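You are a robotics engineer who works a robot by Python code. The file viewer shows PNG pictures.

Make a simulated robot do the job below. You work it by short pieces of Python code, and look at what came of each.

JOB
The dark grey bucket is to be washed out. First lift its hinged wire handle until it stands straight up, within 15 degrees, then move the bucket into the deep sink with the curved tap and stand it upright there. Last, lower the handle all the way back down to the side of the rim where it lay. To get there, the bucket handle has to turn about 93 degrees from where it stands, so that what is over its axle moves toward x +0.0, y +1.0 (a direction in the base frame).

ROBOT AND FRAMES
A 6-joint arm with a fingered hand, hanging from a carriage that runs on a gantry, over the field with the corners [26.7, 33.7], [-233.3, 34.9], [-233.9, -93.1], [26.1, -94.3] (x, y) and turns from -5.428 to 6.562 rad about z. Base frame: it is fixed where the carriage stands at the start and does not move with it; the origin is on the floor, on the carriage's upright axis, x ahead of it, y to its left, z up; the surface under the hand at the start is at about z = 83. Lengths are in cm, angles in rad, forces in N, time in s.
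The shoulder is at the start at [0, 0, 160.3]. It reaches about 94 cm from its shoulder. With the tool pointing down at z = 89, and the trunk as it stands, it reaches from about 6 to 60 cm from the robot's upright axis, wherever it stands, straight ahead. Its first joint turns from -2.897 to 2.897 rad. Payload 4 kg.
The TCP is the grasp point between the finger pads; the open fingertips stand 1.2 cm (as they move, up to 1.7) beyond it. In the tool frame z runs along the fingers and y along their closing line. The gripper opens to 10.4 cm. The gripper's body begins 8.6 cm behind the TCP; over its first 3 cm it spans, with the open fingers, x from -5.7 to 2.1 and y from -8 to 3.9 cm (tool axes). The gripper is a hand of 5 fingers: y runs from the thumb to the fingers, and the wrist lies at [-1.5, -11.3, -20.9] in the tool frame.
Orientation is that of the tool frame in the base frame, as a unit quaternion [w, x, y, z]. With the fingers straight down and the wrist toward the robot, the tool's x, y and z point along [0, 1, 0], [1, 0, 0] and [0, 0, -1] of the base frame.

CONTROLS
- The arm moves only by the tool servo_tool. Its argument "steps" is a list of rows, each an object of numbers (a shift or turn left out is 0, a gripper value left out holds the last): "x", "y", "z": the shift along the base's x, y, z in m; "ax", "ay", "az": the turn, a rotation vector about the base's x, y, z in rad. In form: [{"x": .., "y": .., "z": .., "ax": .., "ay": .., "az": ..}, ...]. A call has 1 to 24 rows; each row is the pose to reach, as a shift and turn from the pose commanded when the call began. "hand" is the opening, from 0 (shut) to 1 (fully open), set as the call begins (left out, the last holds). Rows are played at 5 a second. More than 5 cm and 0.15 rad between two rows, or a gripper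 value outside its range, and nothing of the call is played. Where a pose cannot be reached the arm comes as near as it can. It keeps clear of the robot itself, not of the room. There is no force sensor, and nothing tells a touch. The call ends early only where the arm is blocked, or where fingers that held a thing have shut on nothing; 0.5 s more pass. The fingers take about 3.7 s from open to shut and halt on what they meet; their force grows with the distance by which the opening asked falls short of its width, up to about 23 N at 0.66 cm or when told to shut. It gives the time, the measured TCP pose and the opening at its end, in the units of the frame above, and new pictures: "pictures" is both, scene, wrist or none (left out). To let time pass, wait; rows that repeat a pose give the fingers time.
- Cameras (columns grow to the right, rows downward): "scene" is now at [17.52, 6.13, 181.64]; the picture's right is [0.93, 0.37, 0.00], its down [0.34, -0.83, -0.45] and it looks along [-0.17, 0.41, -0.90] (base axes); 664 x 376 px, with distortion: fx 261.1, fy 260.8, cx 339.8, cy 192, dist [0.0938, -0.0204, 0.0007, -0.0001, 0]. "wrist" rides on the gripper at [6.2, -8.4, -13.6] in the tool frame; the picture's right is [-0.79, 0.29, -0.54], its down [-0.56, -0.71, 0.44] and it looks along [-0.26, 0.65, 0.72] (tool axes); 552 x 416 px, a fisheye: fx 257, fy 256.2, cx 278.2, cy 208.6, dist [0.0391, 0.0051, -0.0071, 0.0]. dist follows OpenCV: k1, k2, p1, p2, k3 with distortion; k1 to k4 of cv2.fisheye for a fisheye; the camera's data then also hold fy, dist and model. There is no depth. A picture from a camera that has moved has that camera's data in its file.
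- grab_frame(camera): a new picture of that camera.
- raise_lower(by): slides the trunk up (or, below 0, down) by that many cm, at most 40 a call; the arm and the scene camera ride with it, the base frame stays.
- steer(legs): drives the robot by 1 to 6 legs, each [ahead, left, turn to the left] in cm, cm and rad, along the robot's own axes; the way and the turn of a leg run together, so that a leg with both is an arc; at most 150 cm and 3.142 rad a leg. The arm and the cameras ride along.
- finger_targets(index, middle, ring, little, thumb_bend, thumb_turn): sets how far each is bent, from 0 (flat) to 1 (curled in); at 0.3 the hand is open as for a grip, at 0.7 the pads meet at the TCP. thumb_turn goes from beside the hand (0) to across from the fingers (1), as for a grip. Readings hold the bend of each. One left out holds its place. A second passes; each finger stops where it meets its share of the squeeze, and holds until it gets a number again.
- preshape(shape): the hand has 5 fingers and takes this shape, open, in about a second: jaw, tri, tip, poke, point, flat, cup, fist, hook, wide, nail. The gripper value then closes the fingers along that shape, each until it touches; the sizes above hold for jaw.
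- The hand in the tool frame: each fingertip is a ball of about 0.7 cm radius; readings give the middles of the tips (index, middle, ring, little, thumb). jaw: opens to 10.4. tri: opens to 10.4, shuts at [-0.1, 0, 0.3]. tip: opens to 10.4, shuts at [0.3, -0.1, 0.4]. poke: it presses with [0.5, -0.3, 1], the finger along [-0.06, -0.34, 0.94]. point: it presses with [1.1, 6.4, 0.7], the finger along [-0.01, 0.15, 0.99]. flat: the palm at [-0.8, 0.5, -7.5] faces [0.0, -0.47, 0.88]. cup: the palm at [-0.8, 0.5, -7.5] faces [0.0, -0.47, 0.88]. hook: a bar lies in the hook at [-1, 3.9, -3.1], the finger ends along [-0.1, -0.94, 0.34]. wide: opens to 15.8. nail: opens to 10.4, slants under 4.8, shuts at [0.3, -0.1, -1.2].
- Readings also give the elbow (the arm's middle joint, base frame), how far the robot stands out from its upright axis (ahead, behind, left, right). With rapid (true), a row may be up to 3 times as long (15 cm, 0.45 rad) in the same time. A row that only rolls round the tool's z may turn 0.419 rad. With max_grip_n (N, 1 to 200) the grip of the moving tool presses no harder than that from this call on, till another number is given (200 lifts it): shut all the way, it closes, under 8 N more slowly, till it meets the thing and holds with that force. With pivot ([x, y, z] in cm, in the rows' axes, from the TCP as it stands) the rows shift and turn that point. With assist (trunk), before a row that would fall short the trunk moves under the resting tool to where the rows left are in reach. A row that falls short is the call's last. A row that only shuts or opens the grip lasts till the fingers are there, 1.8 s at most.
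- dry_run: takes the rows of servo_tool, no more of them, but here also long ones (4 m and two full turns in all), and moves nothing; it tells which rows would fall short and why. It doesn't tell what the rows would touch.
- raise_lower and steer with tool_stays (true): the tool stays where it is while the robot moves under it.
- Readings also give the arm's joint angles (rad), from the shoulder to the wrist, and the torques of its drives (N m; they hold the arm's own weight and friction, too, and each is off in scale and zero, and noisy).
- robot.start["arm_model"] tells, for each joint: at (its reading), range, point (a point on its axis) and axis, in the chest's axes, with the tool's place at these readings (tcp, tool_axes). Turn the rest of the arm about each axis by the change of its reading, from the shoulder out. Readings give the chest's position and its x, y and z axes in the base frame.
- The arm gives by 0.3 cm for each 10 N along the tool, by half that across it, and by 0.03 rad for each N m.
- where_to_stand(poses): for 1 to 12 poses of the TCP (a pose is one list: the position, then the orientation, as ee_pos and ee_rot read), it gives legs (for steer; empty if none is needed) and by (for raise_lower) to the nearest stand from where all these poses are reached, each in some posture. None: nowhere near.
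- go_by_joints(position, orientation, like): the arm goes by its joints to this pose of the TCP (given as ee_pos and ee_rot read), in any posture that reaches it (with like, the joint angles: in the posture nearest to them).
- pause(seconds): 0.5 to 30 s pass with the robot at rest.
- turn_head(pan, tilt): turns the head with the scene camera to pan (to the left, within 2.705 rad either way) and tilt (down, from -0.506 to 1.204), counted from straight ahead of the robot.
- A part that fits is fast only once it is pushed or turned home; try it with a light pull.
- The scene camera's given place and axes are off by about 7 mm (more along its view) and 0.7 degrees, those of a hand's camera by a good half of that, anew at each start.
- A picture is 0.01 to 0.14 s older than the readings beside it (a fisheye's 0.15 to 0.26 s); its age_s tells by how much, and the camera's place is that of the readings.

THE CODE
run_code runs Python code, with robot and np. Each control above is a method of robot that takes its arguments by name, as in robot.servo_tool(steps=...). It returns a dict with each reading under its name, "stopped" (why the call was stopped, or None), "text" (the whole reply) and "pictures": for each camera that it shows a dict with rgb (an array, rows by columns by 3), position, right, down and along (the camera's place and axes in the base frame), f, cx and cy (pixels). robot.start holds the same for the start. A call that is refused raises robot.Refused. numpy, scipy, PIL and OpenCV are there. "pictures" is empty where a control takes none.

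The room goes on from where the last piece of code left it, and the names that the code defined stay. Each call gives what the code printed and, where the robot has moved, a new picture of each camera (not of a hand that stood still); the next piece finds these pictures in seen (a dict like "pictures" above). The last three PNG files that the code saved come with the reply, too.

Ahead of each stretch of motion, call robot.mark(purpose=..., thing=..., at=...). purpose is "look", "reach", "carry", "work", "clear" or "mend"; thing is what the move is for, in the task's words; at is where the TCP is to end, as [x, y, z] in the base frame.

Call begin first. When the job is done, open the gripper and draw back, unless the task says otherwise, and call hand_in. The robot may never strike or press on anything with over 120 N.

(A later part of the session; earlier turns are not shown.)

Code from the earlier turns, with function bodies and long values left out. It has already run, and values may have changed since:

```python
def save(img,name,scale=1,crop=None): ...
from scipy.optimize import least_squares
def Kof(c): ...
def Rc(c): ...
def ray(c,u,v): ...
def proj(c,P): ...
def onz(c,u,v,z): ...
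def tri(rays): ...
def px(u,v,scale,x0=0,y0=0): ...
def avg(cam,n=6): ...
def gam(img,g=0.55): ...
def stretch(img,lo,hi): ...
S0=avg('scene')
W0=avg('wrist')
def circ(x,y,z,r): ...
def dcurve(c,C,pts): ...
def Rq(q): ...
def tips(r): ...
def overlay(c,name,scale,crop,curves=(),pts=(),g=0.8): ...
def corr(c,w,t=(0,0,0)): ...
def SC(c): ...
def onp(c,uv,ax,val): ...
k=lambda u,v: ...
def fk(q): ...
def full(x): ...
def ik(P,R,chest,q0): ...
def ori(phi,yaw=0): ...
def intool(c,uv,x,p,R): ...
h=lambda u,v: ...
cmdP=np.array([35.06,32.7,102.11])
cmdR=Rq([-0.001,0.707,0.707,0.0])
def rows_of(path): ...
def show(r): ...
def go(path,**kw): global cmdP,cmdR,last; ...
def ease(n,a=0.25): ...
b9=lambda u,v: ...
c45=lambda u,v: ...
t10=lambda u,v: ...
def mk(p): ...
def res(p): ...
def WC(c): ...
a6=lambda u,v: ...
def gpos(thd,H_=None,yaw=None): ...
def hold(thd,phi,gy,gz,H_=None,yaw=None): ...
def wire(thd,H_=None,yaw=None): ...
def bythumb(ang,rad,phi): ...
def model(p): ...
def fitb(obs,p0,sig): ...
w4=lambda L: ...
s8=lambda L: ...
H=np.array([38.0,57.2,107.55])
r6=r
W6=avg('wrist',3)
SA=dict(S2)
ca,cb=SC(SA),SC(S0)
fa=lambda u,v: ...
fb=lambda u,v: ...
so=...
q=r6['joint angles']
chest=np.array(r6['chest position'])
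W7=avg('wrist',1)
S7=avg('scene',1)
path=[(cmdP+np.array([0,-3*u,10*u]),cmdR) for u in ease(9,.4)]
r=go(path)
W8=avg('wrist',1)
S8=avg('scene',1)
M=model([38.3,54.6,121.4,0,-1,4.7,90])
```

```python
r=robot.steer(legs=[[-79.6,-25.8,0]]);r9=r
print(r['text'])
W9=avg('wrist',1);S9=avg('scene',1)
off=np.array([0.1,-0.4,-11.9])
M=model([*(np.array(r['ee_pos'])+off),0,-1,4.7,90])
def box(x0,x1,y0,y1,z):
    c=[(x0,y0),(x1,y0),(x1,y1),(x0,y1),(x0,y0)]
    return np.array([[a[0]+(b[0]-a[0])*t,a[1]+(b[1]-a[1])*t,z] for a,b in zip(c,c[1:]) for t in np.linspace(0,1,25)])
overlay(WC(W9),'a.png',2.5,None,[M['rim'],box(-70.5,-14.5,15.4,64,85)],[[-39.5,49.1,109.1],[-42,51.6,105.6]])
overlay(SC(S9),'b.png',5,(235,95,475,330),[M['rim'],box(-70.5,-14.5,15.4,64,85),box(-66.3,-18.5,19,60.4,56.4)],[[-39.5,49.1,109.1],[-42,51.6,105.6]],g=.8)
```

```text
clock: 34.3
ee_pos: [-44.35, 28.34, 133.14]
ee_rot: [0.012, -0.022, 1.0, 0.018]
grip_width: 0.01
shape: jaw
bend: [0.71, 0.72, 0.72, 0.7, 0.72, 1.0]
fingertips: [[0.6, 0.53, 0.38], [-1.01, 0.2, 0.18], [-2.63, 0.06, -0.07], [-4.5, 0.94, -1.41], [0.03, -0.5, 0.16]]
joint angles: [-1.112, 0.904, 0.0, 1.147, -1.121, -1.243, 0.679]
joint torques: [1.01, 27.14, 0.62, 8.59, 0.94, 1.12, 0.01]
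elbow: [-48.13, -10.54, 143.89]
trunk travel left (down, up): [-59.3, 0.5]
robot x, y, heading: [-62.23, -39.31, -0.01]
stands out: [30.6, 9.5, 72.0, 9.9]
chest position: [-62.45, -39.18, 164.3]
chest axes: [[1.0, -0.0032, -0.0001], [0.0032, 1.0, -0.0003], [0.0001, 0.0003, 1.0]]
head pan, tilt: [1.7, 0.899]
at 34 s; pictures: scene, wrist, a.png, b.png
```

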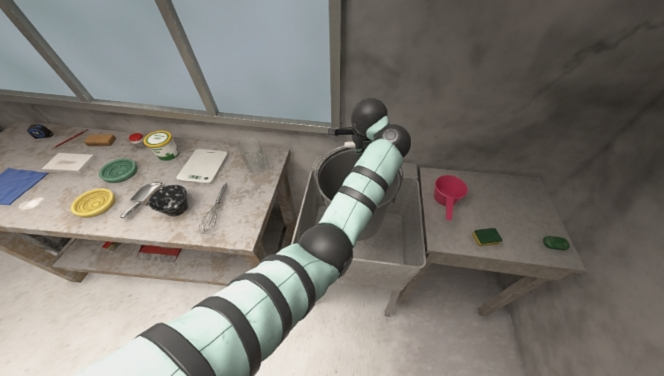

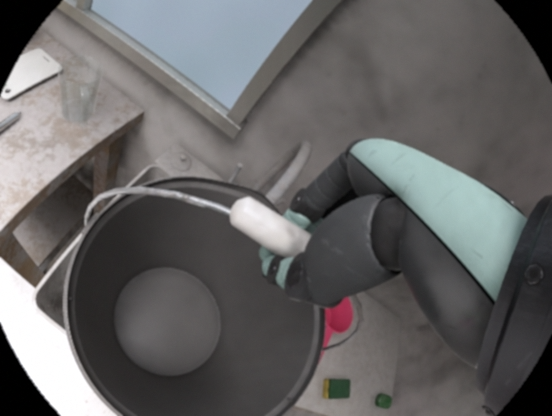

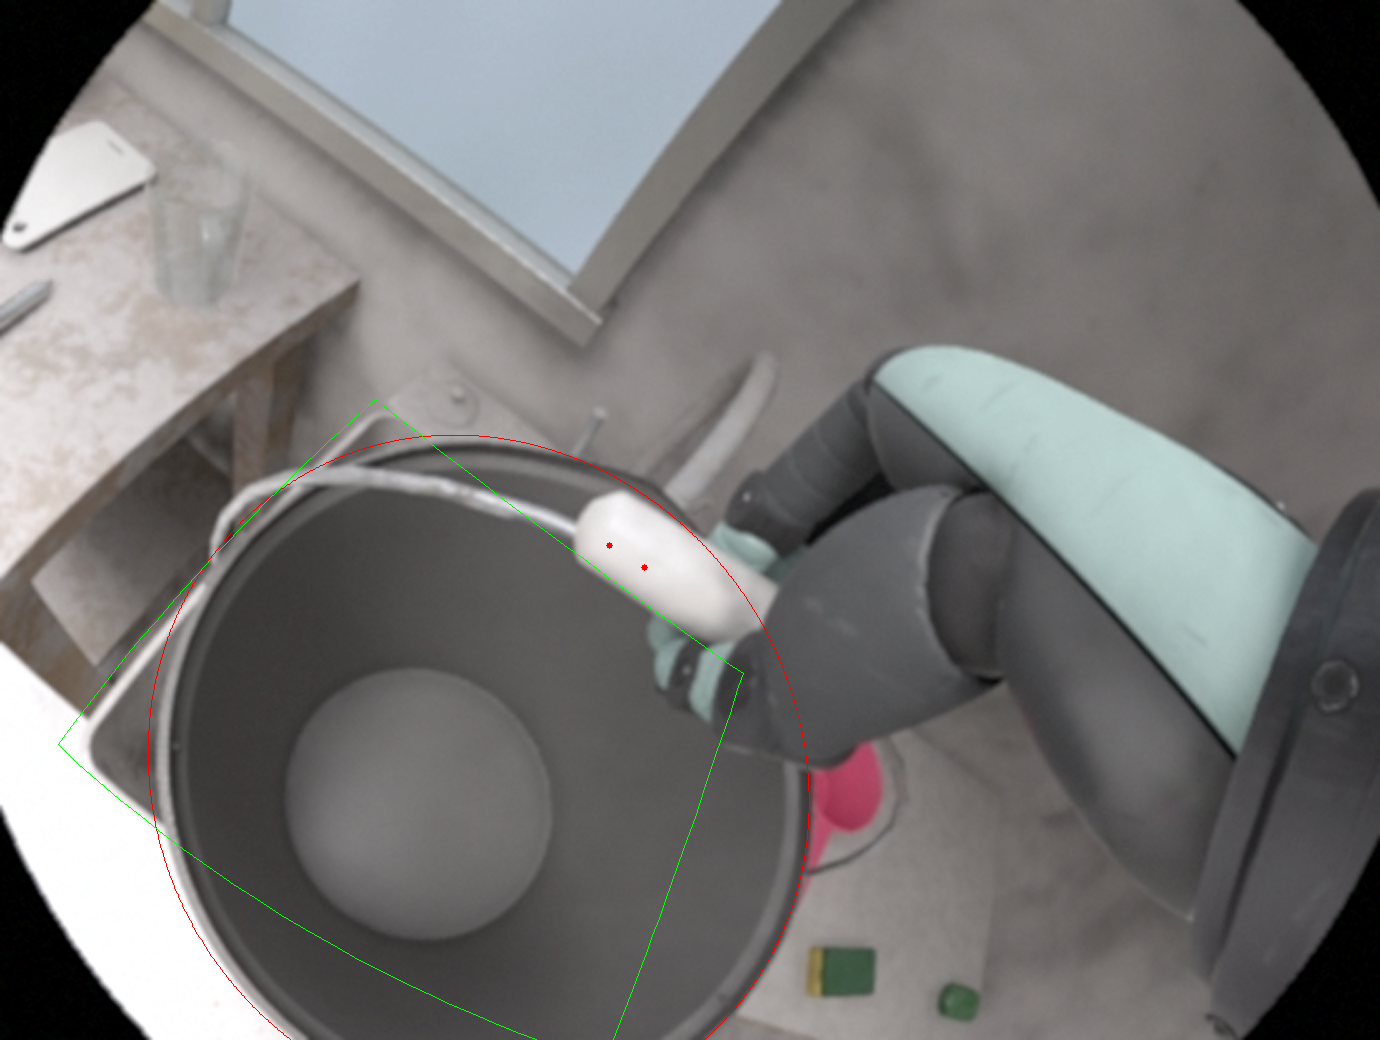

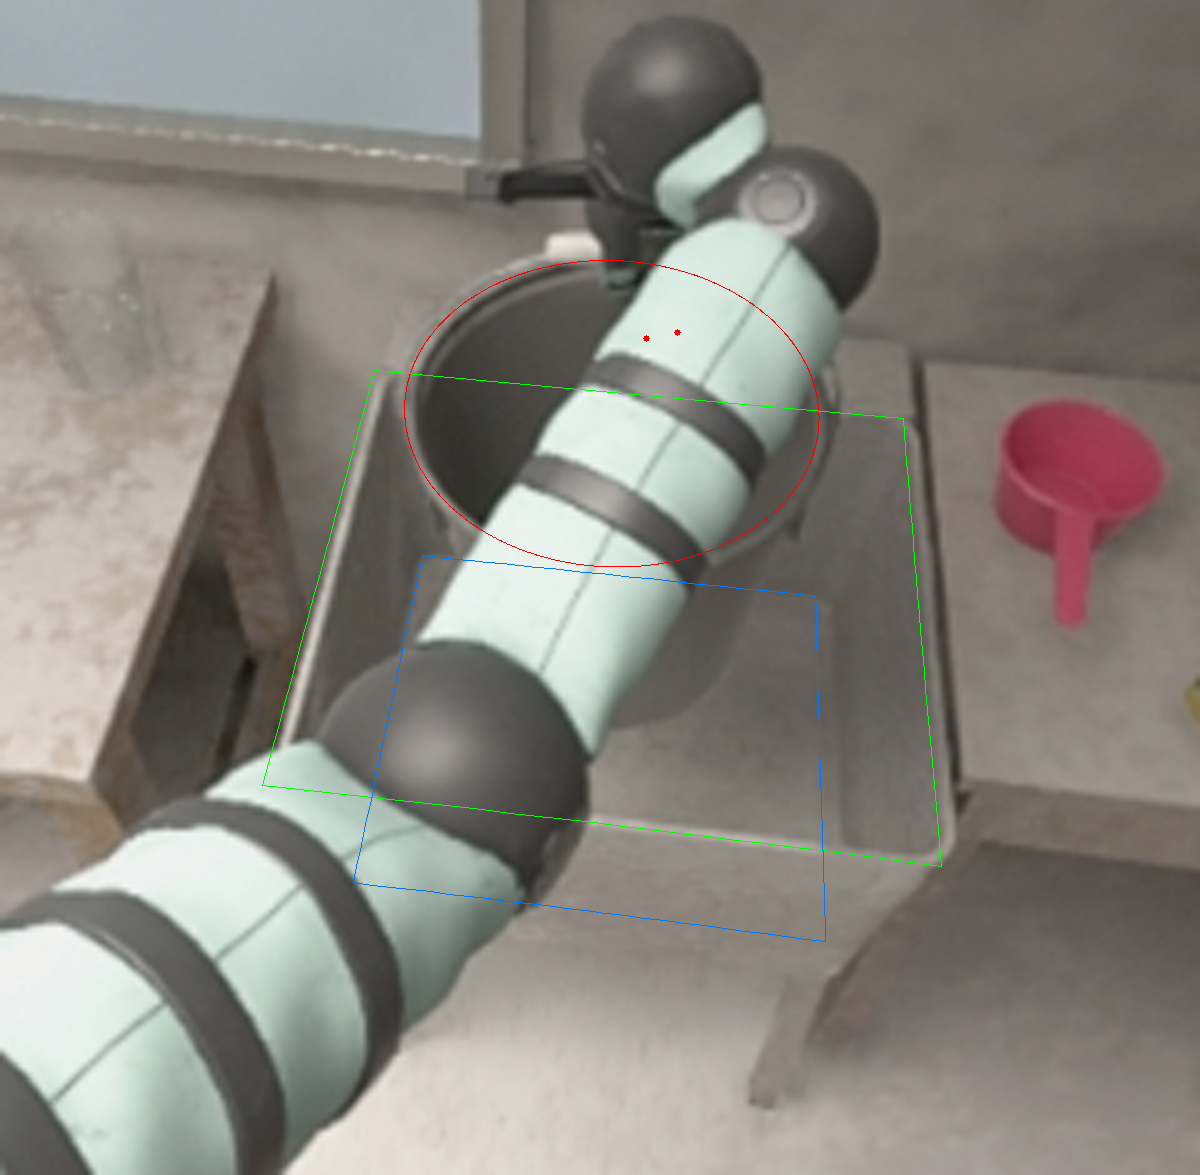

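```python
cw,cs=WC(W9),SC(S9);g5=lambda u,v:px(u,v,5,235,95)
def tapc(p):
    xb,yb,psi,ra,zc=p;d=np.array([np.sin(psi),-np.cos(psi),0]);b=np.array([xb,yb,0]);Z=np.array([0,0,1])
    return np.array([b+Z*z for z in np.linspace(86,zc,10)[:-1]]+[b+d*ra*(1-np.cos(a))+Z*(zc+ra*np.sin(a)) for a in np.linspace(0,np.pi,40)]+[b+2*ra*d+Z*z for z in np.linspace(zc,100,8)[1:]])
ta=[fa(*q) for q in [(520,335),(440,220),(370,130),(290,95),(200,135),(148,230),(155,340),(215,430)]]
tb=[fb(*q) for q in [(515,440),(455,290),(405,170),(325,120),(235,170),(175,300),(175,440),(215,545)]]
tw=[h(*q) for q in [(765,363),(748,398),(715,450),(685,495),(660,460),(705,415)]]
so=least_squares(lambda p:np.r_[dcurve(ca,tapc(p),ta),dcurve(cb,tapc(p),tb),dcurve(cw,tapc(p),tw)/2],[-41.5,70,0,9.5,112],loss='soft_l1');print(so.x,so.fun);TAP=tapc(so.x)
print('spout',onp(ca,fa(246,455),0,TAP[-1,0]))
print('leverL',tri([ray(ca,*fa(380,288)),ray(cb,*fb(372,368)),ray(cw,*h(600,413))]))
print('FL',tri([ray(ca,*h(108,737)),ray(cb,*k(98,915)),ray(cw,*h(86,745))]))
print('BL',tri([ray(ca,*h(320,484)),ray(cb,*k(530,400)),ray(cw,*h(380,413))]))
print('FR',tri([ray(ca,*h(483,778)),ray(cs,*g5(944,855))]))
print('BR',tri([ray(ca,*fa(932,553)),ray(cs,*g5(910,425))]))
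print('front',onz(cs,*g5(600,823),85.2),'floor right',onz(cs,*g5(838,720),56.3),onz(cs,*g5(790,597),56.3))
def pick(c,C,n0=0,n1=None):
    pass
hl=lambda L:[h(*q) for q in L]
obs=[(cw,'rim',hl([(400,455),(470,447),(540,456),(260,530),(195,620),(166,740),(185,880),(240,975),(310,1035),(720,1030),(780,940),(808,830)]),1.5),
(cw,'foot',hl([(284,800),(330,700),(420,665),(510,705),(554,805),(515,905),(420,942),(325,900)]),2),
(cw,'wire',hl([(570,528),(500,500),(420,481),(340,473),(260,488),(218,540),(900,790),(880,838),(820,868)]),1),(cw,'A',h(606,526),1.5),
(cs,'foot',[g5(*q) for q in [(620,729),(680,715),(725,675)]],1),(cs,'A',g5(548,246),1)]
p9=fitb(obs,[-44,28,121.2,0,0,4.7,90],[5,5,5,10,10,10,20])
M=model(p9);print('foot',M['foot'].mean(0),'grip in tool',Rq(r['ee_rot']).inv().apply(M['G']-np.array(r['ee_pos'])))
W9b=avg('wrist',1)
overlay(WC(W9b),'a.png',2.5,None,[M['rim'],M['foot'],M['wire'],TAP])
```

```text
[-41.03  69.28  -0.02   9.47 111.86] [-0.38 -0.37 -0.47  0.17 -0.14  0.05  0.12  0.61  0.71  0.01  0.11  0.51 -0.   -0.32 -0.66 -0.03 -0.23  1.32  0.53 -0.83  0.63  0.44]
spout [-41.43  50.39 107.2 ]
leverL (array([-48.71,  69.55,  99.74]), [0.12, 0.12, 0.07])
FL (array([-68.35,  16.49,  86.13]), [0.4, 0.3, 0.67])
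BL (array([-68.36,  61.84,  86.49]), [0.15, 0.12, 0.03])
FR (array([-14.67,  15.48,  86.68]), [0.08, 0.08])
BR (array([-14.35,  61.8 ,  86.75]), [0.24, 0.24])
front [-42.    15.32  85.2 ] floor right [-16.33  43.98  56.3 ] [-21.47  59.91  56.3 ]
fit [-43.75  28.08 120.66   1.06  -1.87   3.8   93.9 ] rms 0.68
foot [-42.98  28.59  96.3 ] grip in tool [-0.15  0.51 -2.16]
at 34 s; pictures: a.png
```

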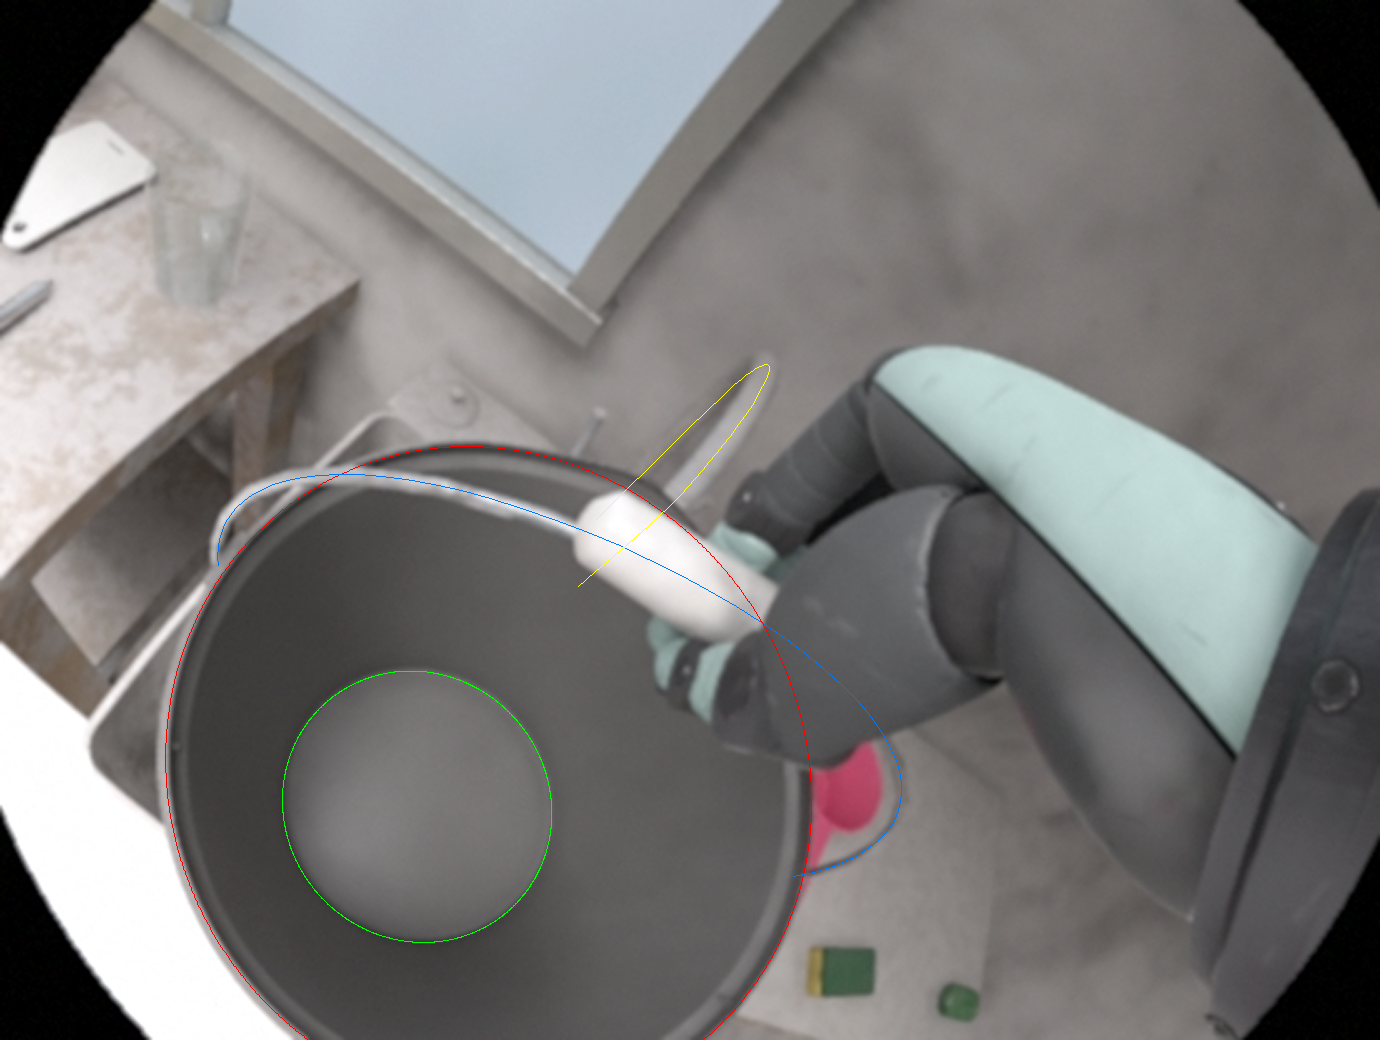

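```python
cmdP=np.array(r9['ee_pos']);cmdR=Rq(r9['ee_rot']);chest=np.array(r9['chest position'])
path=[(cmdP+np.array([0,2.6*min(1,u*1.5),-19.5*u]),cmdR) for u in ease(13,.35)]
print(ik(*path[-1],chest,[-1.2,.7,0,.5,-.3,-.5,0]))
d=robot.dry_run(steps=rows_of(path));print(d['text'])
if d['text'].startswith('every row'):
    r=go(path);r10=r
    W10=avg('wrist',1);S10=avg('scene',1)
    M=model([*(p9[:3]+np.array(r['ee_pos'])-r9['ee_pos']),*p9[3:]])
    SINK=box(-69.3,-13.7,15.2,63,86.3)
    overlay(WC(W10),'a.png',2.5,None,[M['rim'],M['foot'],SINK,TAP])
    overlay(SC(S10),'b.png',5,(235,95,475,330),[M['rim'],M['foot'],SINK,TAP,box(-66.3,-16.4,19,60.2,56.4)])
```

```text
(array([-1.2 ,  0.81,  0.  ,  0.66, -0.34, -0.79, -0.09]), np.float64(1.9236670541596044e-14))
every row is in reach
fingertips at the last pose, as now bent (base frame): [[-44.8, 31.4, 113.3], [-43.2, 31.2, 113.4], [-41.6, 31.1, 113.7], [-39.8, 32.0, 115.1], [-44.2, 30.5, 113.5]]
stopped None t 37.5 pos [-44.15, 30.84, 113.57] cmd [-44.35  30.94 113.64] rot err deg [ 0.   -0.    0.12]
  grip_width 0.0
  bend [0.71, 0.72, 0.72, 0.7, 0.72, 1.0]
  fingertips [[0.54, 0.47, 0.4], [-1.01, 0.2, 0.18], [-2.61, 0.0, 0.02], [-4.5, 1.01, -1.43], [0.03, -0.5, 0.16]]
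  joint angles [-1.203, 0.812, 0.0, 0.654, -0.344, -0.789, -0.096]
  joint torques [1.49, 26.76, 0.02, 9.64, 0.01, 1.4, 0.01]
  chest position [-62.46, -39.18, 164.3]
at 38 s; pictures: scene, wrist, a.png, b.png
```

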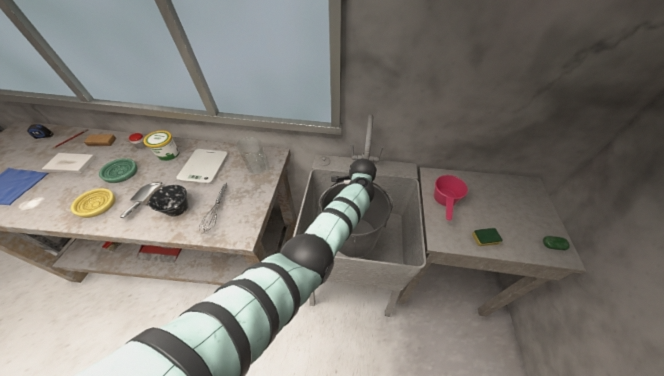

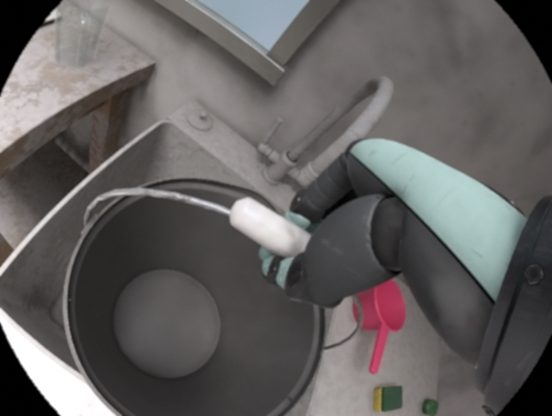

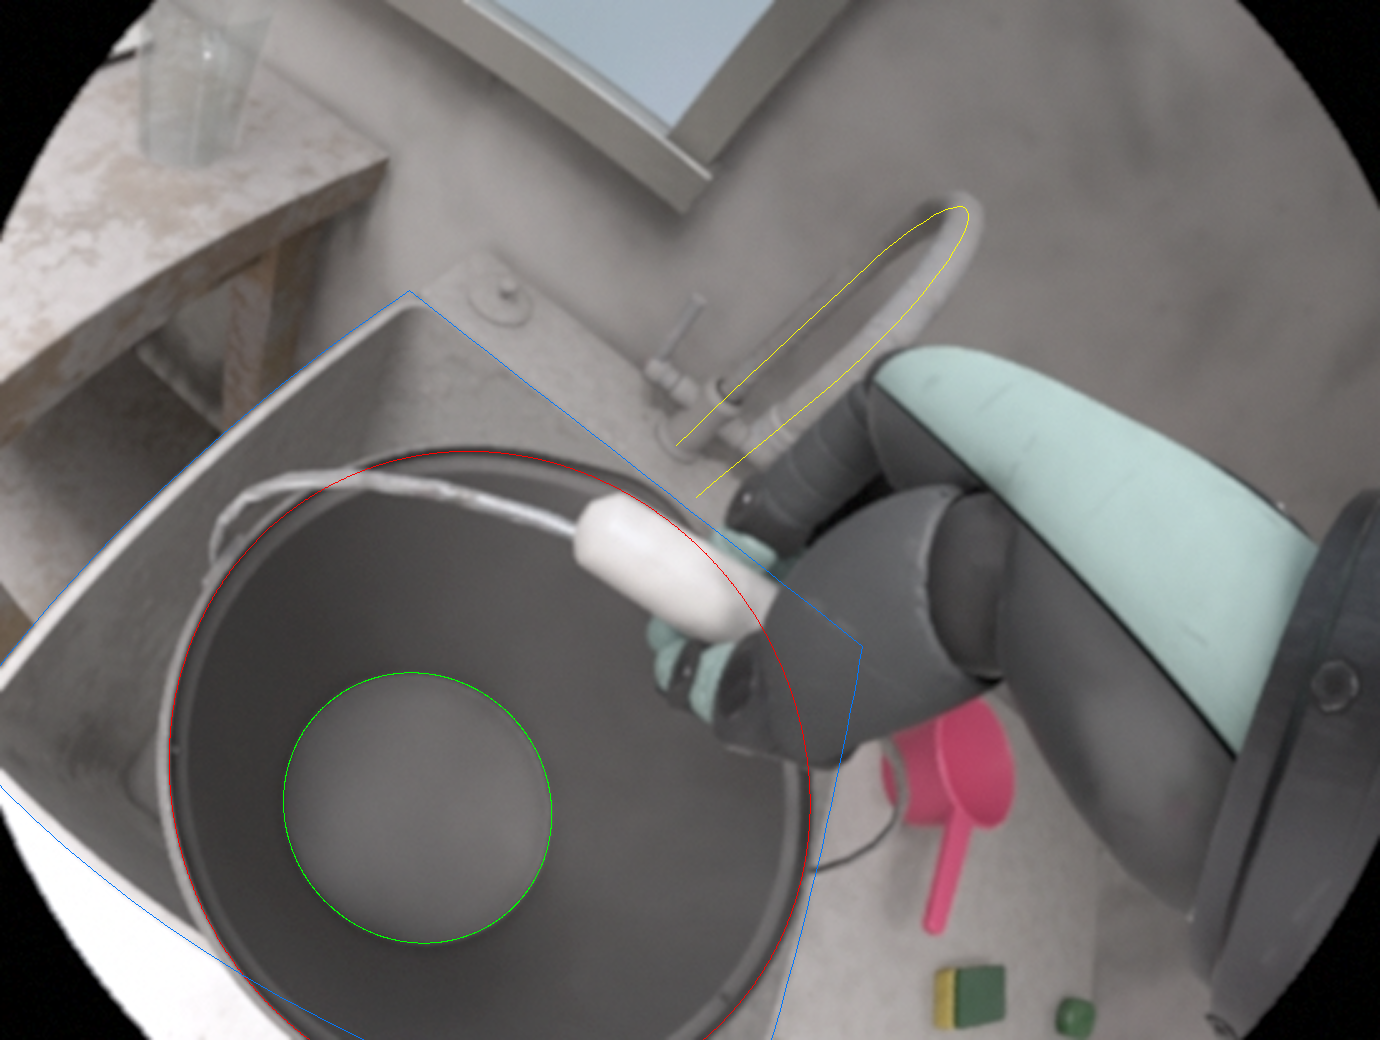

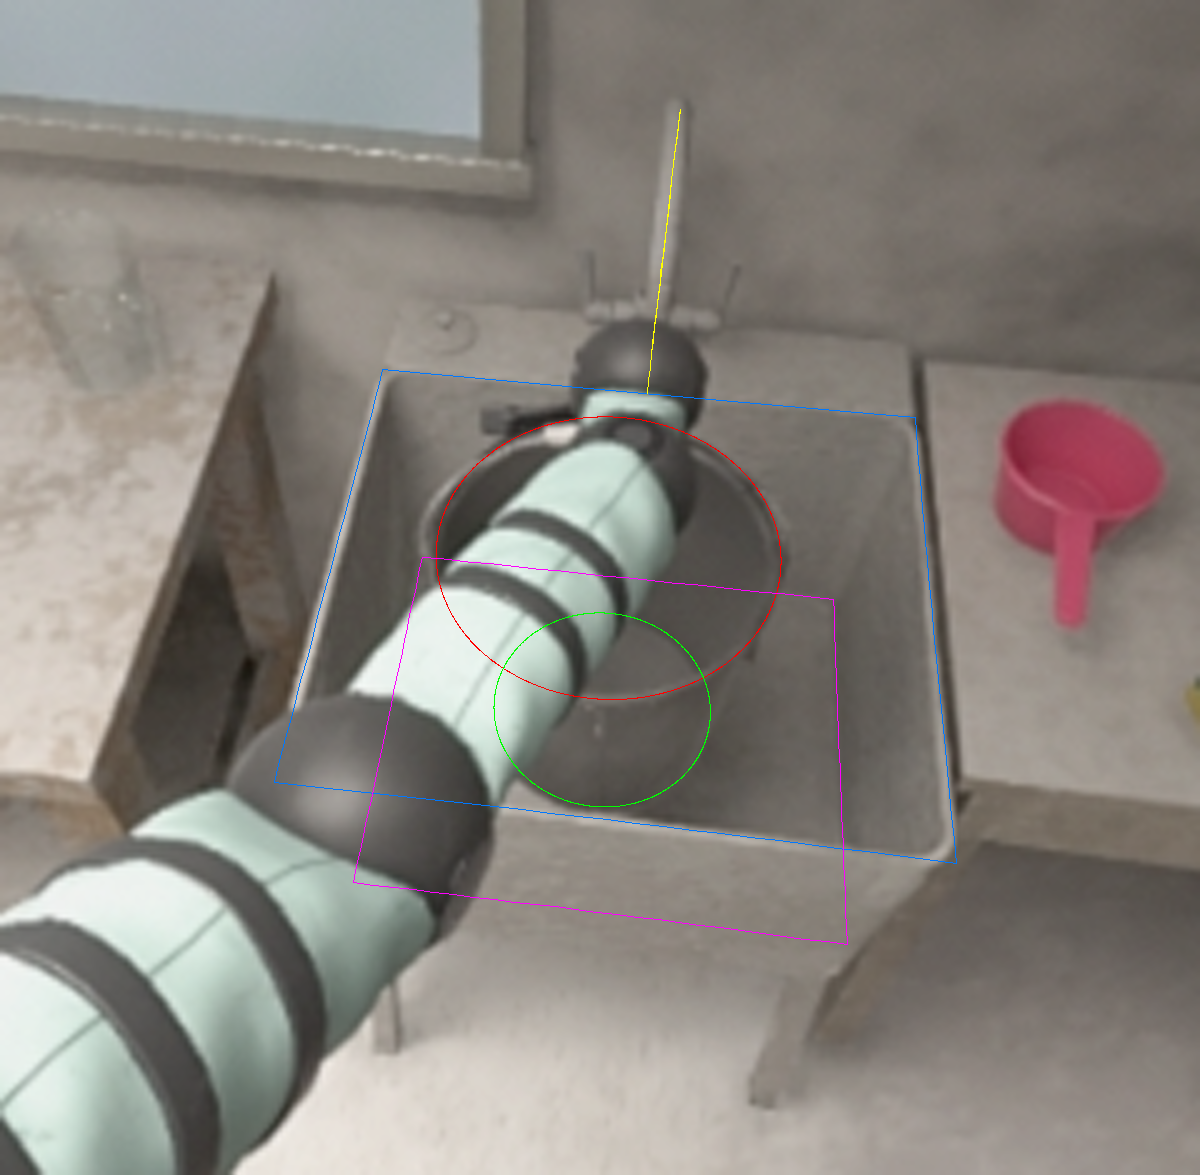

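```python
robot.mark(purpose='carry',thing='dark grey bucket',at=[-42,41.5,93])
r=robot.steer(legs=[[2,10.5,0]]);print(r['stopped'],r['ee_pos'])
if r['stopped'] is None and r['ee_pos'][1]<42.5:
    r=robot.raise_lower(by=-18.3)
r11=r;print(r['text'])
W11=avg('wrist',1);S11=avg('scene',1)
M=model([*(p9[:3]+np.array(r['ee_pos'])-r9['ee_pos']),*p9[3:]])
FLOOR=box(-66.3,-16.4,18,60.2,56.4)
overlay(WC(W11),'a.png',2.5,None,[M['rim'],M['foot'],SINK,FLOOR],g=.7)
overlay(SC(S11),'b.png',5,(235,95,475,330),[M['rim'],M['foot'],SINK,FLOOR],g=.7)
```

```text
None [-42.14, 41.28, 113.57]
clock: 42.5
ee_pos: [-42.08, 41.21, 95.3]
ee_rot: [0.013, -0.022, 1.0, 0.019]
grip_width: 0.03
shape: jaw
bend: [0.71, 0.72, 0.72, 0.7, 0.72, 1.0]
fingertips: [[0.46, 0.38, 0.39], [-0.96, 0.12, 0.14], [-2.55, -0.02, -0.08], [-4.54, 0.98, -1.34], [0.03, -0.5, 0.16]]
joint angles: [-1.203, 0.812, 0.0, 0.654, -0.344, -0.791, -0.096]
joint torques: [0.41, 26.14, -0.17, 9.92, -0.06, 1.45, 0.04]
elbow: [-49.54, -1.2, 122.78]
trunk travel left (down, up): [-41.0, 18.8]
robot x, y, heading: [-60.45, -28.51, -0.006]
stands out: [26.3, 9.4, 74.6, 9.8]
chest position: [-60.51, -28.77, 146.04]
chest axes: [[1.0, -0.0051, -0.0001], [0.0051, 1.0, -0.0004], [0.0001, 0.0004, 1.0]]
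head pan, tilt: [1.7, 0.899]
at 42 s; pictures: scene, wrist, a.png, b.png
```

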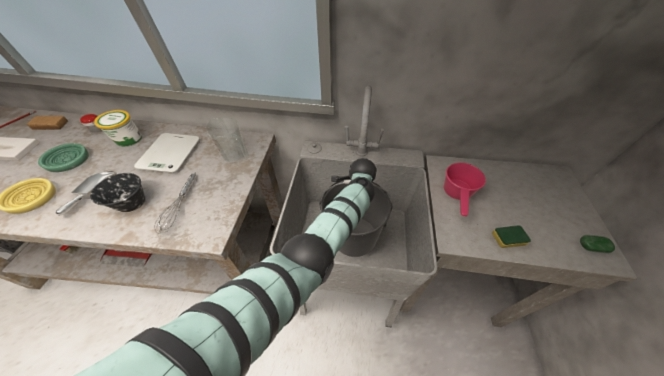

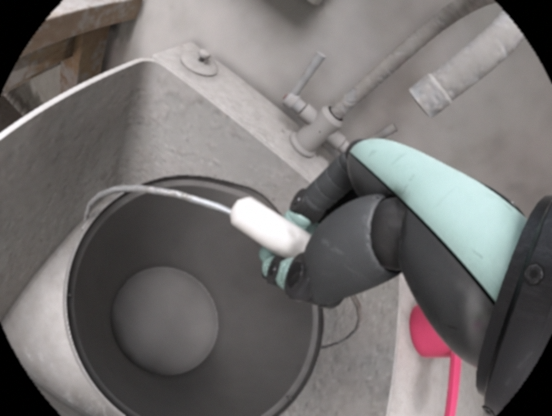

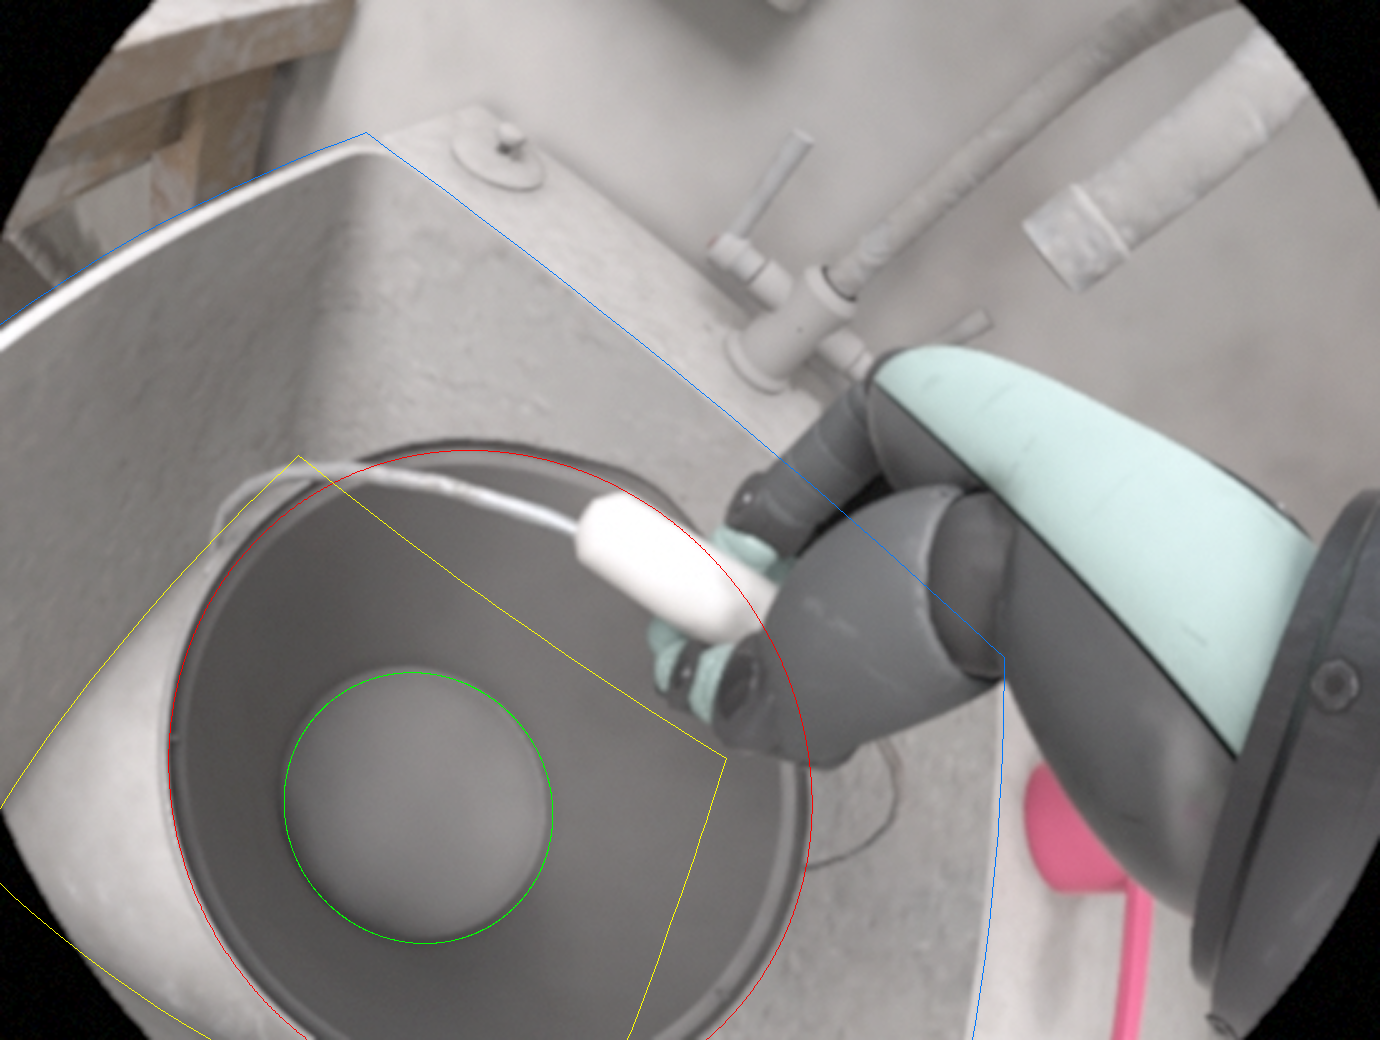

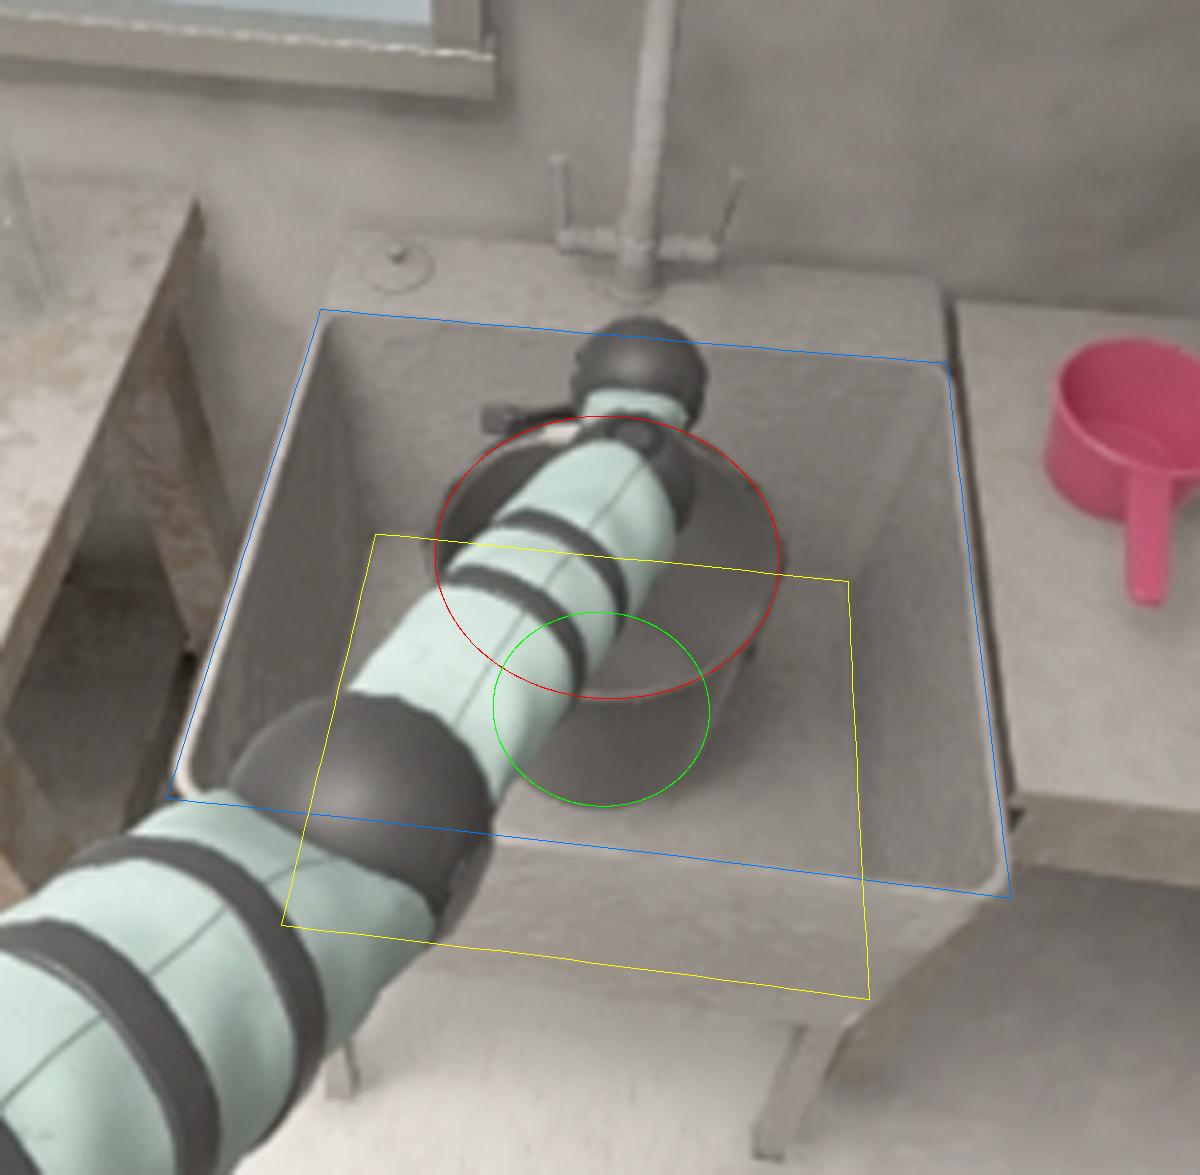

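```python
cmdP=np.array(r11['ee_pos']);cmdR=Rq(r11['ee_rot']);chest=np.array(r11['chest position'])
path=[(cmdP+np.array([0.4*u*u,0,-2.5*u]),cmdR) for u in (0.12,0.35,0.56,0.72,0.85,0.95,1)]
d=robot.dry_run(steps=rows_of(path));print(d['text'])
r=go(path);r12=r
W12=avg('wrist',3);S12=avg('scene',3)
M=model([*(p9[:3]+np.array(r['ee_pos'])-r9['ee_pos']),*p9[3:]])
overlay(WC(W12),'a.png',2.5,None,[M['rim'],M['foot'],M['wire']],g=.8)
save(gam(S12['rgb'],.7),'b.png',5,(235,95,475,330))
```

```text
every row is in reach
fingertips at the last pose, as now bent (base frame): [[-42.2, 41.6, 92.5], [-40.6, 41.3, 92.7], [-39.0, 41.3, 92.9], [-37.2, 42.3, 94.2], [-41.6, 40.8, 92.6]]
stopped None t 44.4 pos [-41.67, 41.42, 92.74] cmd [-41.68  41.21  92.8 ] rot err deg [ 0.    0.   -0.11]
  grip_width 0.03
  bend [0.71, 0.72, 0.72, 0.7, 0.72, 1.0]
  fingertips [[0.46, 0.38, 0.39], [-0.96, 0.12, 0.14], [-2.55, -0.02, -0.08], [-4.54, 0.95, -1.46], [0.03, -0.5, 0.16]]
  joint angles [-1.201, 0.878, 0.0, 0.445, -0.304, -0.651, -0.157]
  joint torques [0.86, 26.23, 0.19, 9.1, -0.18, 1.31, 0.07]
  chest position [-60.5, -28.76, 146.03]
at 44 s; pictures: scene, wrist, a.png, b.png
```

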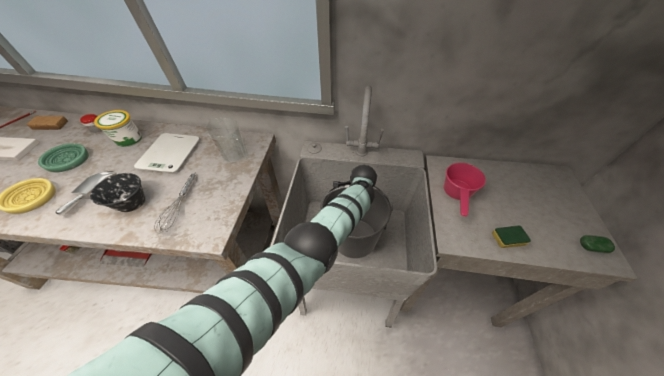

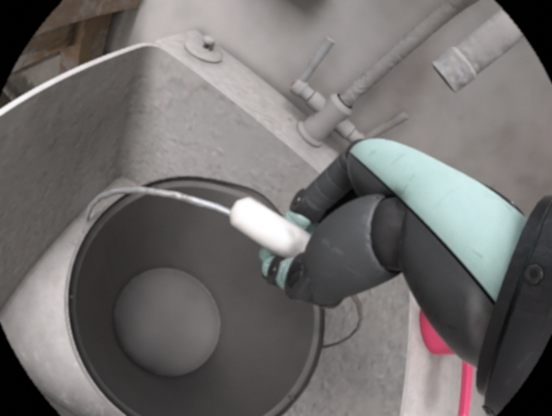

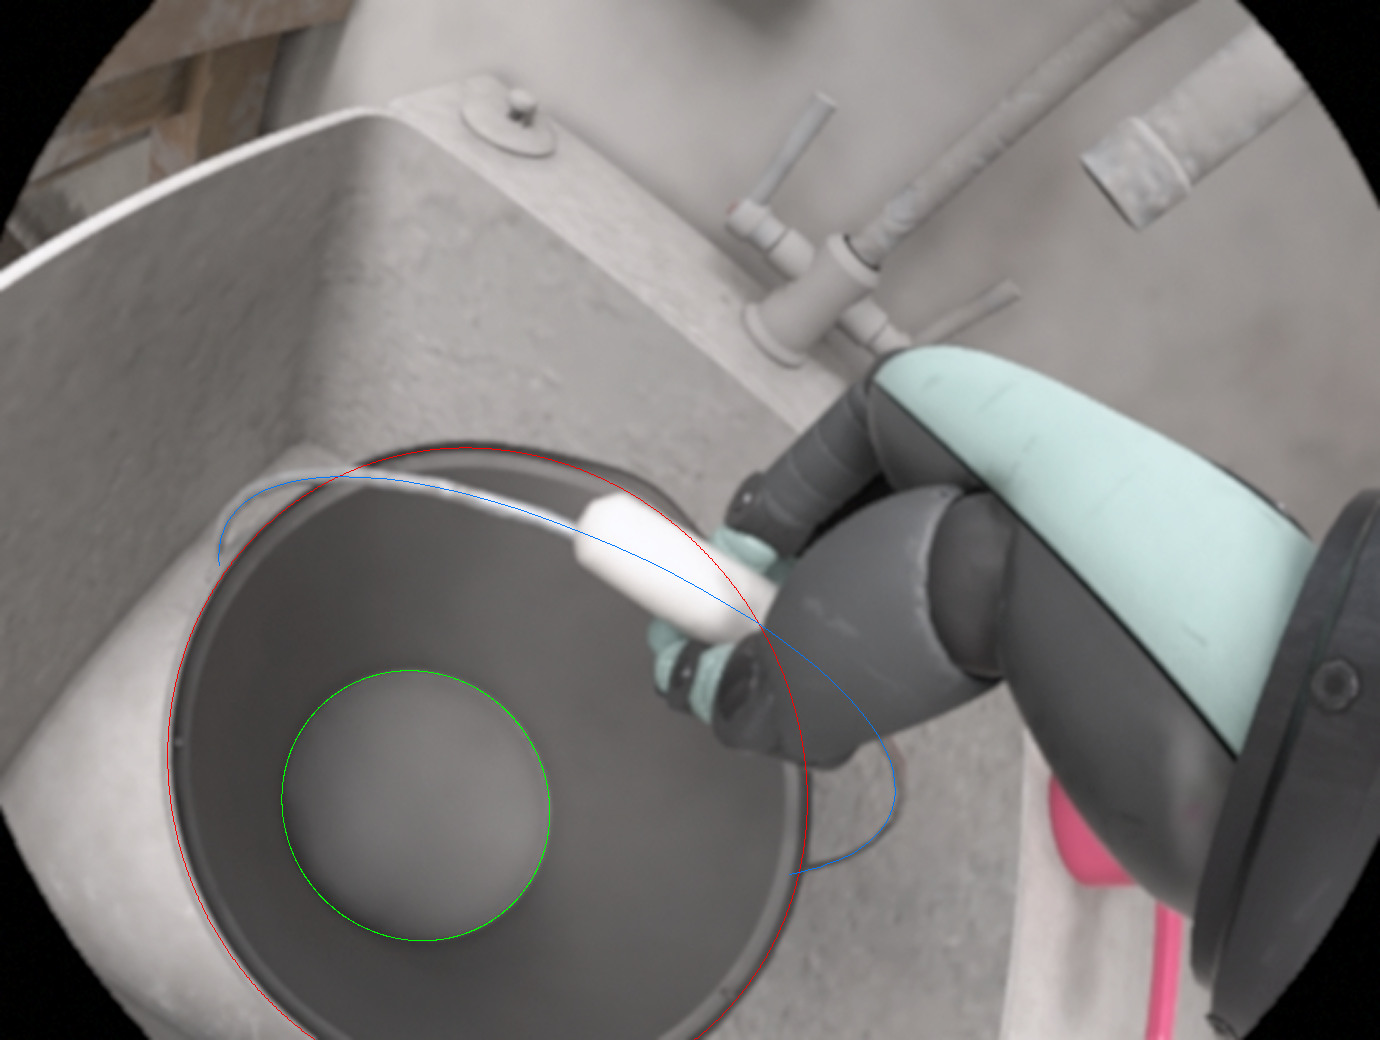

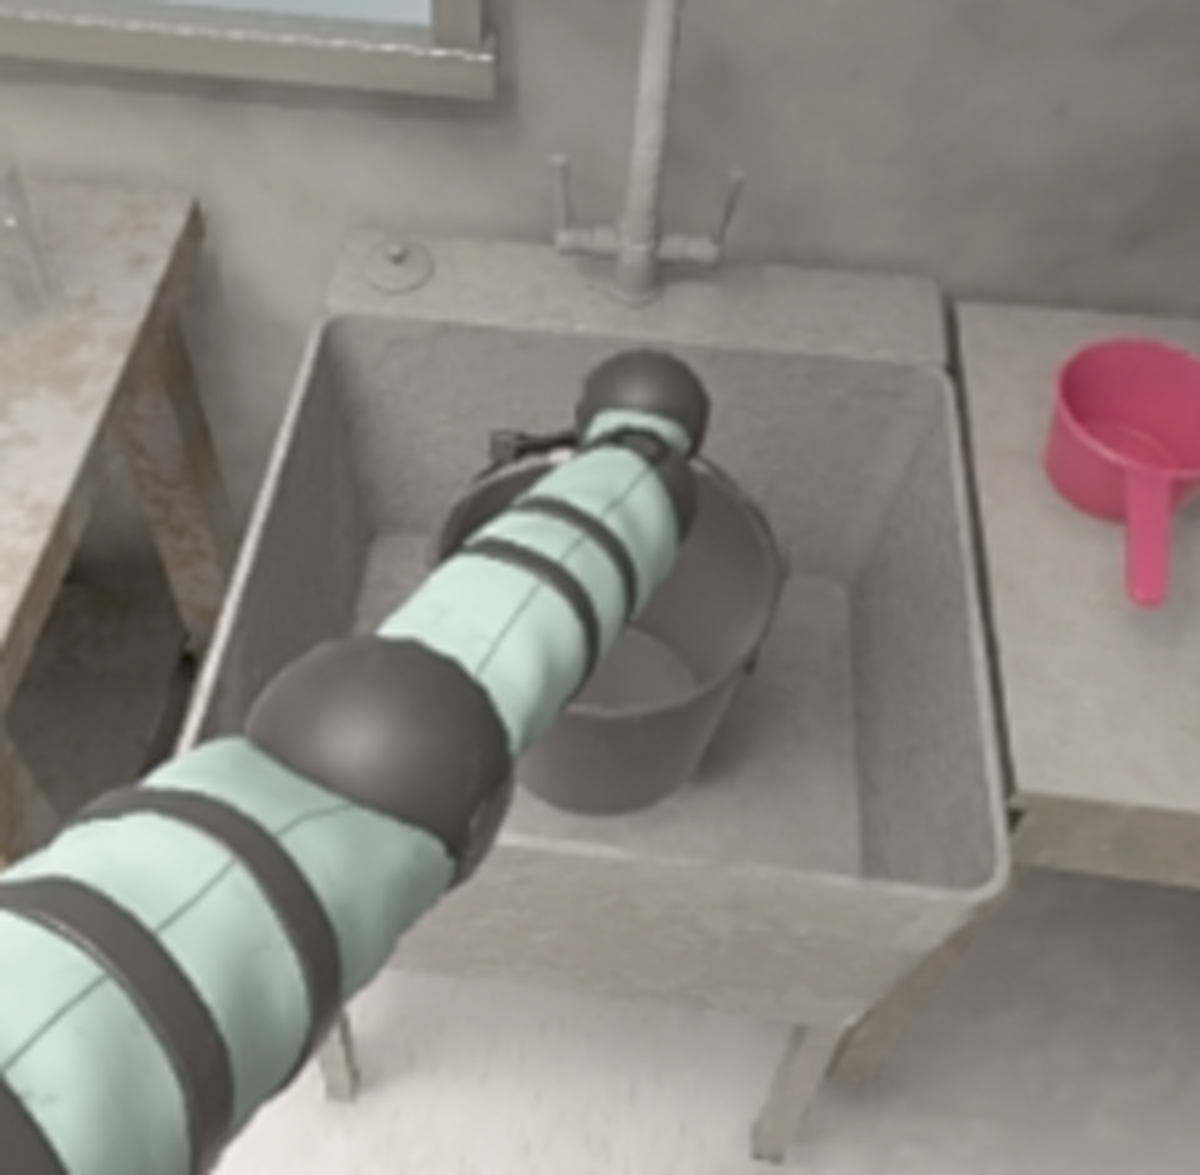

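```python
r=robot.raise_lower(by=-1.3);r13=r
cmdP=np.array(r['ee_pos']);cmdR=Rq(r['ee_rot']);show(r)
W13=avg('wrist',3);S13=avg('scene',3)
M=model([*(p9[:3]+np.array(r['ee_pos'])-r9['ee_pos']),*p9[3:]])
overlay(WC(W13),'a.png',2.5,None,[M['rim'],M['foot'],M['wire']],g=.8)
def ana(a,b):
    g1=a['rgb'].mean(2);g2=b['rgb'].mean(2);g1=g1*g2.mean()/g1.mean();return np.clip(np.stack([g1,g2,g2],2),0,255).astype(np.uint8)
save(ana(W12,W13),'b.png',4,(50,160,390,416))
```

```text
stopped None t 45.2 pos [-41.64, 41.41, 91.77] cmd [-41.64  41.41  91.77] rot err deg [0. 0. 0.]
  grip_width 0.0
  bend [0.71, 0.72, 0.72, 0.67, 0.71, 1.0]
  fingertips [[0.46, 0.38, 0.39], [-0.96, 0.12, 0.14], [-2.53, -0.06, -0.07], [-4.59, 1.34, -1.28], [0.03, -0.5, 0.16]]
  joint angles [-1.201, 0.874, 0.0, 0.454, -0.307, -0.658, -0.155]
  joint torques [0.04, 24.27, 0.41, 7.31, -0.2, 0.96, 0.03]
  chest position [-60.42, -28.82, 144.72]
at 45 s; pictures: scene, wrist, a.png, b.png
```

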